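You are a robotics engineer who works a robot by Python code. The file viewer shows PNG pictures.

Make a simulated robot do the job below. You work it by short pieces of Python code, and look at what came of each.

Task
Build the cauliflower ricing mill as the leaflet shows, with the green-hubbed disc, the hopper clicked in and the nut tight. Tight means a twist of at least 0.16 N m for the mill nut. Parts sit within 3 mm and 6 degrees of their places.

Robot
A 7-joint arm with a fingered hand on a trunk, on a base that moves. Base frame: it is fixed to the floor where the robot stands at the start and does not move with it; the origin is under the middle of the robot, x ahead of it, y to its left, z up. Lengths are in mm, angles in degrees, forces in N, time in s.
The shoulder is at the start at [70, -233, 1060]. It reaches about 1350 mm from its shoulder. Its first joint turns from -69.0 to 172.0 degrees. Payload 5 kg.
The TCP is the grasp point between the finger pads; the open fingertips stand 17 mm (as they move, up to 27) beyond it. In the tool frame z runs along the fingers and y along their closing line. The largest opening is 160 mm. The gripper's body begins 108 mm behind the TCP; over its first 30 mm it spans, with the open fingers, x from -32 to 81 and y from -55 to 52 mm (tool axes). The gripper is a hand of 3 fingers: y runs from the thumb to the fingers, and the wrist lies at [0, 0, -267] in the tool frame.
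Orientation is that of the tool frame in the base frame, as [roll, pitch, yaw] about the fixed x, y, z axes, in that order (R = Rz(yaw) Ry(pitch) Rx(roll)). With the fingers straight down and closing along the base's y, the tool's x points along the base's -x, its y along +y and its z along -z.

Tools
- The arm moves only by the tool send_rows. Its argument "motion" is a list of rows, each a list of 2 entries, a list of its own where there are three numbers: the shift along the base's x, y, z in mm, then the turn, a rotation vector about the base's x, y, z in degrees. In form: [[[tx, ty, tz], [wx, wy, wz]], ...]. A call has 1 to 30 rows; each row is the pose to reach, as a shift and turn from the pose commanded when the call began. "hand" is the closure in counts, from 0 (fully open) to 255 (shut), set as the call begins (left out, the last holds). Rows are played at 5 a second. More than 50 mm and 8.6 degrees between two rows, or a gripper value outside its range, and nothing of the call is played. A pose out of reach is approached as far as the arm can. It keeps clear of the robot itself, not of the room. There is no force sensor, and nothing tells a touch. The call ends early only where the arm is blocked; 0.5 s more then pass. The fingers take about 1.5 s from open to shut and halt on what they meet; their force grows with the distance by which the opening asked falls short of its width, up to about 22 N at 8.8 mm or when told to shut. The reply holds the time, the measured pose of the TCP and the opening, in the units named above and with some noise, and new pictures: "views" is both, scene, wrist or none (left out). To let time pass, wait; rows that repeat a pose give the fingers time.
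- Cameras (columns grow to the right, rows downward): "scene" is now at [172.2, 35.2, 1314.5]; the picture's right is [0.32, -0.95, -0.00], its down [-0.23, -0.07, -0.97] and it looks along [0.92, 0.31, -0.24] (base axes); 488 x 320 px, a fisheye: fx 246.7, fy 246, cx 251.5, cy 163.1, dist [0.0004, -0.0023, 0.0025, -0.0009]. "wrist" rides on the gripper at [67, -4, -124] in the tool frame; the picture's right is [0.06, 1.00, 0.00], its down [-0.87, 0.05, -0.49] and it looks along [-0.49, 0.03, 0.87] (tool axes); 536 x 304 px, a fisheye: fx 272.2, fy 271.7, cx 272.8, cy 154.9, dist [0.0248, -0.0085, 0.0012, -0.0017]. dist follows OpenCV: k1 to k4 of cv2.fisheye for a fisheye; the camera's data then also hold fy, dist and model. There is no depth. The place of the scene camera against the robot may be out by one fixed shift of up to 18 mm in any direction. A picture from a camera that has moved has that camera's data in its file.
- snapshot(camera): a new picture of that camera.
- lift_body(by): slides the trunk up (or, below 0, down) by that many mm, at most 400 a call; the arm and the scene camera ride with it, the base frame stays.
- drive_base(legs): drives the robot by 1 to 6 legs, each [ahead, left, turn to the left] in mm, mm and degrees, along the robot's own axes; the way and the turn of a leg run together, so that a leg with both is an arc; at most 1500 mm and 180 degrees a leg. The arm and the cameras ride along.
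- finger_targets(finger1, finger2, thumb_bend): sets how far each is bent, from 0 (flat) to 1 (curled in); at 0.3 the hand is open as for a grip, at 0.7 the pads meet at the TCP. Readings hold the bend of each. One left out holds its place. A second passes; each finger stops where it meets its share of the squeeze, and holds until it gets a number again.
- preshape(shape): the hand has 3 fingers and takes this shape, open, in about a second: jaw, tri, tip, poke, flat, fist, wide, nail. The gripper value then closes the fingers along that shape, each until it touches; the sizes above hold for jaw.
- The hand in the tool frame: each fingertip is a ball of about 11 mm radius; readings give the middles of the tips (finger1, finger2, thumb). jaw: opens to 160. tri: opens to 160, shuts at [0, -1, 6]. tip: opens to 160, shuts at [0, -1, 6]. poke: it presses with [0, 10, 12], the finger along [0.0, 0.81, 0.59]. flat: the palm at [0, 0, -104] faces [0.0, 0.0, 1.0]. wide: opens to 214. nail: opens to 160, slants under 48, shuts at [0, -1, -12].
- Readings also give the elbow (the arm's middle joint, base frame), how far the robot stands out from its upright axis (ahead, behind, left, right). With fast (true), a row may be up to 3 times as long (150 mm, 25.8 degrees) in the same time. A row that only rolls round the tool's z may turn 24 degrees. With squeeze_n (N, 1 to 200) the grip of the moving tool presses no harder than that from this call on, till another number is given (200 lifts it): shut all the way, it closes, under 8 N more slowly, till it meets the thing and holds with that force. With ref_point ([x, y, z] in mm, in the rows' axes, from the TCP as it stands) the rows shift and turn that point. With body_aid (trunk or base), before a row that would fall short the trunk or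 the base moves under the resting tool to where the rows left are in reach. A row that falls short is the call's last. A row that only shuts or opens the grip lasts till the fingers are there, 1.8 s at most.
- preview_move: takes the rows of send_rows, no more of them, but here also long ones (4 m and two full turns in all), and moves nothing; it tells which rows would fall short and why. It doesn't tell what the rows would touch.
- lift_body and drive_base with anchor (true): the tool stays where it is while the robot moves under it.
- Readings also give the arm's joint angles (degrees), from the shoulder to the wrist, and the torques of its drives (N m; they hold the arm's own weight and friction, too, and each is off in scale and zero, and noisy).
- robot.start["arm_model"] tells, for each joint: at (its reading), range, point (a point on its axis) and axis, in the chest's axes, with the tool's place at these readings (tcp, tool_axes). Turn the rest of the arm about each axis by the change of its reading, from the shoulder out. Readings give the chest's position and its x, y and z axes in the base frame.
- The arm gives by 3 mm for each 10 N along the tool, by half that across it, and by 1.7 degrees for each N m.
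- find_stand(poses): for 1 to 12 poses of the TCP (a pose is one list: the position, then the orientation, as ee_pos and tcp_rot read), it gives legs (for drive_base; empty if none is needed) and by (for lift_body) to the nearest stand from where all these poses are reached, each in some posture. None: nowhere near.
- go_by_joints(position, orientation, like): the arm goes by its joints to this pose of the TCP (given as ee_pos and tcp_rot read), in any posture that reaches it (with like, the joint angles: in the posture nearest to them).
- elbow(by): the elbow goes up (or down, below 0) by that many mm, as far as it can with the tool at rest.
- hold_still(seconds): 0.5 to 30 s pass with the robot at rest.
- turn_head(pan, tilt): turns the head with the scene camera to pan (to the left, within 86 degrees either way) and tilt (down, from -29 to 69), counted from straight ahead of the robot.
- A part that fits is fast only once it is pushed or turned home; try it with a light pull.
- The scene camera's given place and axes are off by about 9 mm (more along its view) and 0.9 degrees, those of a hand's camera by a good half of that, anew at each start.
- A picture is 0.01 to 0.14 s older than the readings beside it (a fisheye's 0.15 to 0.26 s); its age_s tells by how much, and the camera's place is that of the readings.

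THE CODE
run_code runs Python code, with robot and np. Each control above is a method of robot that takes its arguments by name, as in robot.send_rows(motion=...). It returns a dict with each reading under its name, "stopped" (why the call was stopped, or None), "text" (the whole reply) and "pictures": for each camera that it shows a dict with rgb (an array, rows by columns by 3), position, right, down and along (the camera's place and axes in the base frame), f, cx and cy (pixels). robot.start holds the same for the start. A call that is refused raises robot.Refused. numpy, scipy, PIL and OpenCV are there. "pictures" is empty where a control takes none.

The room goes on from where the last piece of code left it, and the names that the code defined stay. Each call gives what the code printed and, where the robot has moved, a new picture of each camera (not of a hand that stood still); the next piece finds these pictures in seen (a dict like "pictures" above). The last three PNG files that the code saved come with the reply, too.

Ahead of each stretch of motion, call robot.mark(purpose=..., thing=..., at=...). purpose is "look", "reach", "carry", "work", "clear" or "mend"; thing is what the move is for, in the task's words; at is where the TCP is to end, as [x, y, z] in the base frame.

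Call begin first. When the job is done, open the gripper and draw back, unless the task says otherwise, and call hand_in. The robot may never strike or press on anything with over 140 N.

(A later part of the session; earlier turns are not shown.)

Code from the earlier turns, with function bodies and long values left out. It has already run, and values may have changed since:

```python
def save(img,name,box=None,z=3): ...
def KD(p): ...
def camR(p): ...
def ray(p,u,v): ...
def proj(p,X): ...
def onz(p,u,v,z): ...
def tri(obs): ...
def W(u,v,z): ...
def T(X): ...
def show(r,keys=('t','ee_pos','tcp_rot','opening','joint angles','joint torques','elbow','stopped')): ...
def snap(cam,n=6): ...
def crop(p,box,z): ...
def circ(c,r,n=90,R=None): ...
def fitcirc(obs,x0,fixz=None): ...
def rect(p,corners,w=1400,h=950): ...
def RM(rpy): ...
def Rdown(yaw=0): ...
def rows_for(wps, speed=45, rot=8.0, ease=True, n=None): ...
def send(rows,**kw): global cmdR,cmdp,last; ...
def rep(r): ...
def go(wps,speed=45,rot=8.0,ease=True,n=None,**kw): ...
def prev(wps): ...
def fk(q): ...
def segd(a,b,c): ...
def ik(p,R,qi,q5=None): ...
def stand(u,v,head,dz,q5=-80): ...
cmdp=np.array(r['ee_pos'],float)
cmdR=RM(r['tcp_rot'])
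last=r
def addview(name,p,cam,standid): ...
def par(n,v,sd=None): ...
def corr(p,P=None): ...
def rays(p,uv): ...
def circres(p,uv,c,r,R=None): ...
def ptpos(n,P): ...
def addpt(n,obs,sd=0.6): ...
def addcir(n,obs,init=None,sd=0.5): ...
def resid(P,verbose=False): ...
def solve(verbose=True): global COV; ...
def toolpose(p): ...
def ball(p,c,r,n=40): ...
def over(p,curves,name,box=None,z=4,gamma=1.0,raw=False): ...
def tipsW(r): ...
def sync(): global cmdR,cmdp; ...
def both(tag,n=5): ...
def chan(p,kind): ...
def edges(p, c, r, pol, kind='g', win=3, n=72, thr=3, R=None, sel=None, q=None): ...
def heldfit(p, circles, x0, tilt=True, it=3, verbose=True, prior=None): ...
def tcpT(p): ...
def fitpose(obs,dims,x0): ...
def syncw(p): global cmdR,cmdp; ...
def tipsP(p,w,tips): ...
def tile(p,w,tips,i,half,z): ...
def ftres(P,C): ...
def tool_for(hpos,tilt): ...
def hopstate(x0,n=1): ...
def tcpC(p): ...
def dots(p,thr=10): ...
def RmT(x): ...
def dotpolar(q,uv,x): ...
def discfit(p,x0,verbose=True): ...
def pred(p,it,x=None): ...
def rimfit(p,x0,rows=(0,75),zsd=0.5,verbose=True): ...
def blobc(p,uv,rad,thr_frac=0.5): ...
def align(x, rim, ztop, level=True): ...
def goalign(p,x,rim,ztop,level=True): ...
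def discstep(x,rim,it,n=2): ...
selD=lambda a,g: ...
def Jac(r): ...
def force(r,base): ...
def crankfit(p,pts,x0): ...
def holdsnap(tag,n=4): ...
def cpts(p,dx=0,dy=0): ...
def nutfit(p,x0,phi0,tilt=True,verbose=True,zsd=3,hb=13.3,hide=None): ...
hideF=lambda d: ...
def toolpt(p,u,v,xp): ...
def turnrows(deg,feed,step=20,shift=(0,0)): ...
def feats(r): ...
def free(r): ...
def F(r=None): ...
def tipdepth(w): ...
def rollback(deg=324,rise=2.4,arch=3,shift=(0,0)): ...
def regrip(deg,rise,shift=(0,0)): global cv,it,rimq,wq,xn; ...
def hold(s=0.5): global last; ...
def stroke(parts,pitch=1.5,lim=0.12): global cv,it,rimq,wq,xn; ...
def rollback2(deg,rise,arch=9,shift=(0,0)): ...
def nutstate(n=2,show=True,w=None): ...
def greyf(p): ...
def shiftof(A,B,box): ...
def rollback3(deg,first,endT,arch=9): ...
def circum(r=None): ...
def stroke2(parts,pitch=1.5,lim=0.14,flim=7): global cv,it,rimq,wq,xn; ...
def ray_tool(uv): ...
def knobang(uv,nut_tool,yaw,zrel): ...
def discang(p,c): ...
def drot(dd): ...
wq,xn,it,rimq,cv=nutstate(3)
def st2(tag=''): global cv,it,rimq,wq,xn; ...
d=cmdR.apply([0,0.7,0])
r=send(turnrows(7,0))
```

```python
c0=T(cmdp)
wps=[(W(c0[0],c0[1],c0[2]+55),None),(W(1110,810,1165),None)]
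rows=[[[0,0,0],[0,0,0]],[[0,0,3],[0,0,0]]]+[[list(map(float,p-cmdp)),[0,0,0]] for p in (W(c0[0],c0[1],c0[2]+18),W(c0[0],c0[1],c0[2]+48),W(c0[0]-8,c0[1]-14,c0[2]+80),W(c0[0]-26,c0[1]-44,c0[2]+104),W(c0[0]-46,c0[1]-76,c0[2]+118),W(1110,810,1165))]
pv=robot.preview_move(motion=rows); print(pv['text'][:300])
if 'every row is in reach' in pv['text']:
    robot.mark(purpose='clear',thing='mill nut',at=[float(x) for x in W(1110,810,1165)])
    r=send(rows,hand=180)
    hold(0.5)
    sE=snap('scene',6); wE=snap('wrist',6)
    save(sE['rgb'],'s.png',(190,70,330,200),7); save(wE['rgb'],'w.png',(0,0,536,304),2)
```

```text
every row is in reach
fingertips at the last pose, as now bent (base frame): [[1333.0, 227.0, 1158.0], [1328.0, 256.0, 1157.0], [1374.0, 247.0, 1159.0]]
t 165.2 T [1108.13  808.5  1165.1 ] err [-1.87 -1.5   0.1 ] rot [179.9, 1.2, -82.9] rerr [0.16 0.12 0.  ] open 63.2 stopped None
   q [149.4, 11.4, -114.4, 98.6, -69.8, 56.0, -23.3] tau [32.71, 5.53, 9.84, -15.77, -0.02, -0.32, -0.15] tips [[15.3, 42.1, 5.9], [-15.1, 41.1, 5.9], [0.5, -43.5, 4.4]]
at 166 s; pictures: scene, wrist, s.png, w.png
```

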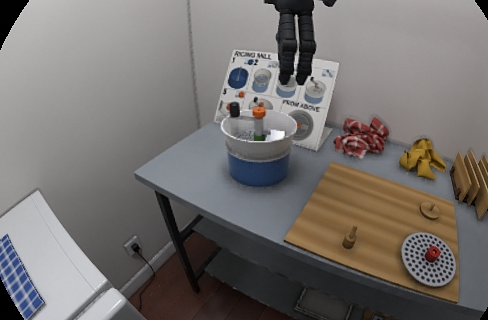

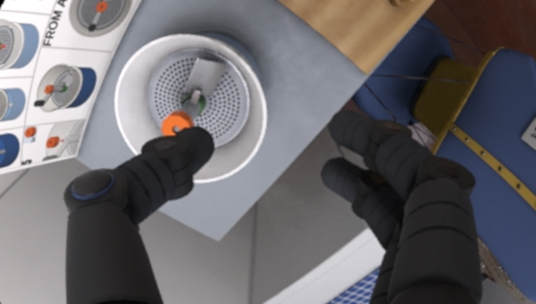

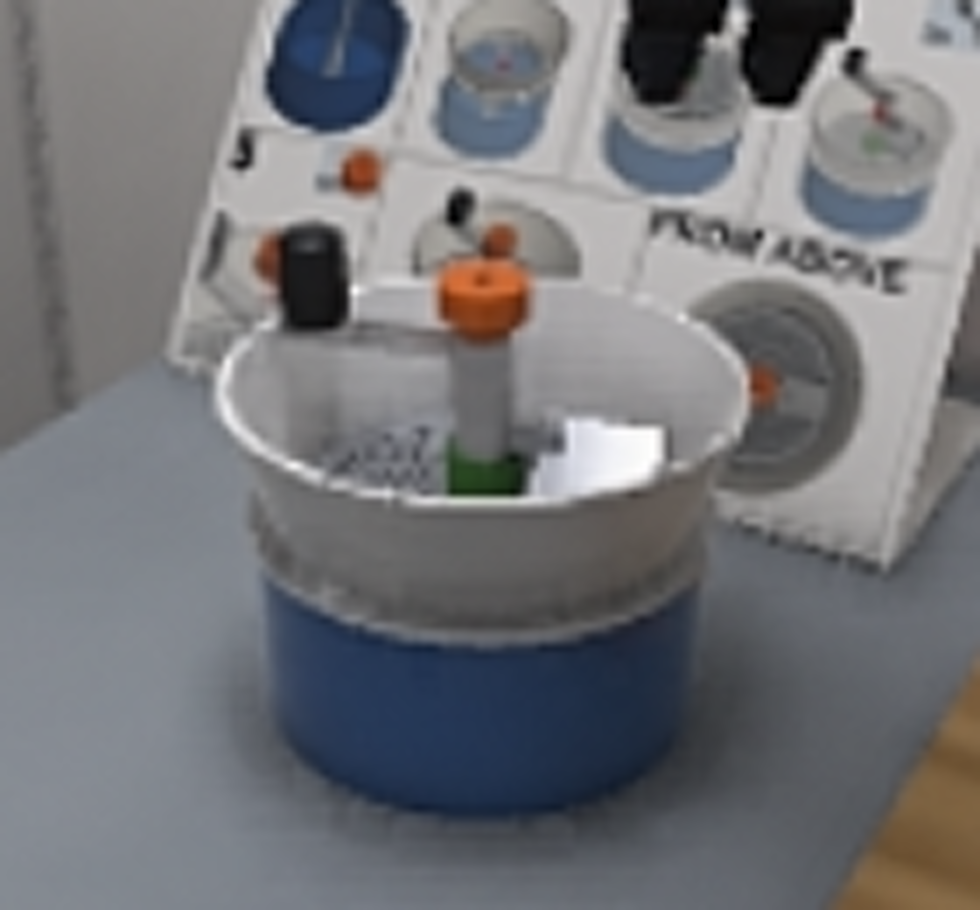

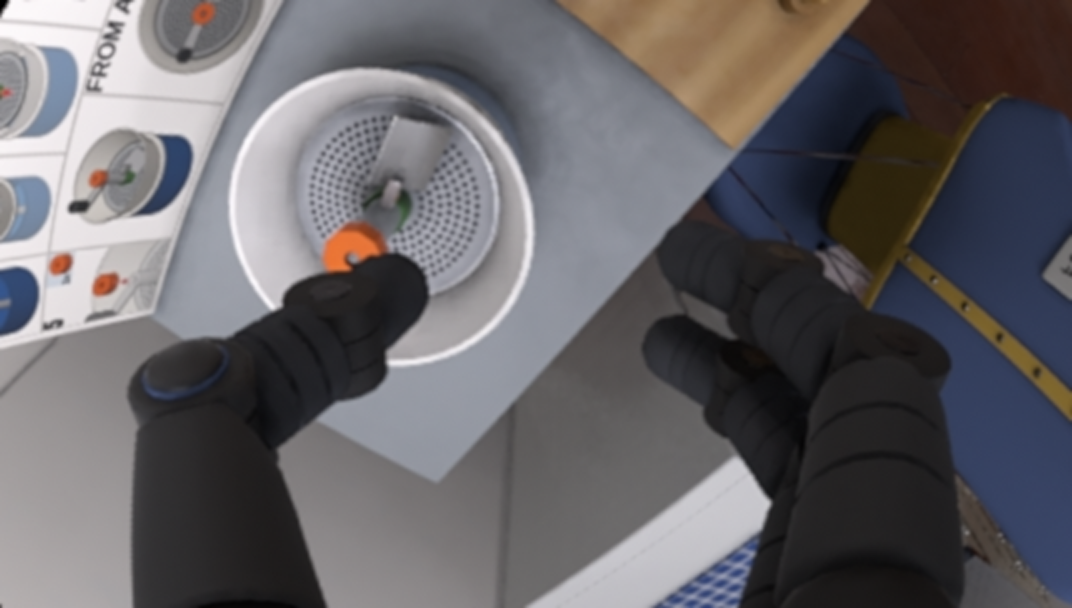

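Request:
hand_in()

```text
Handed in.
```

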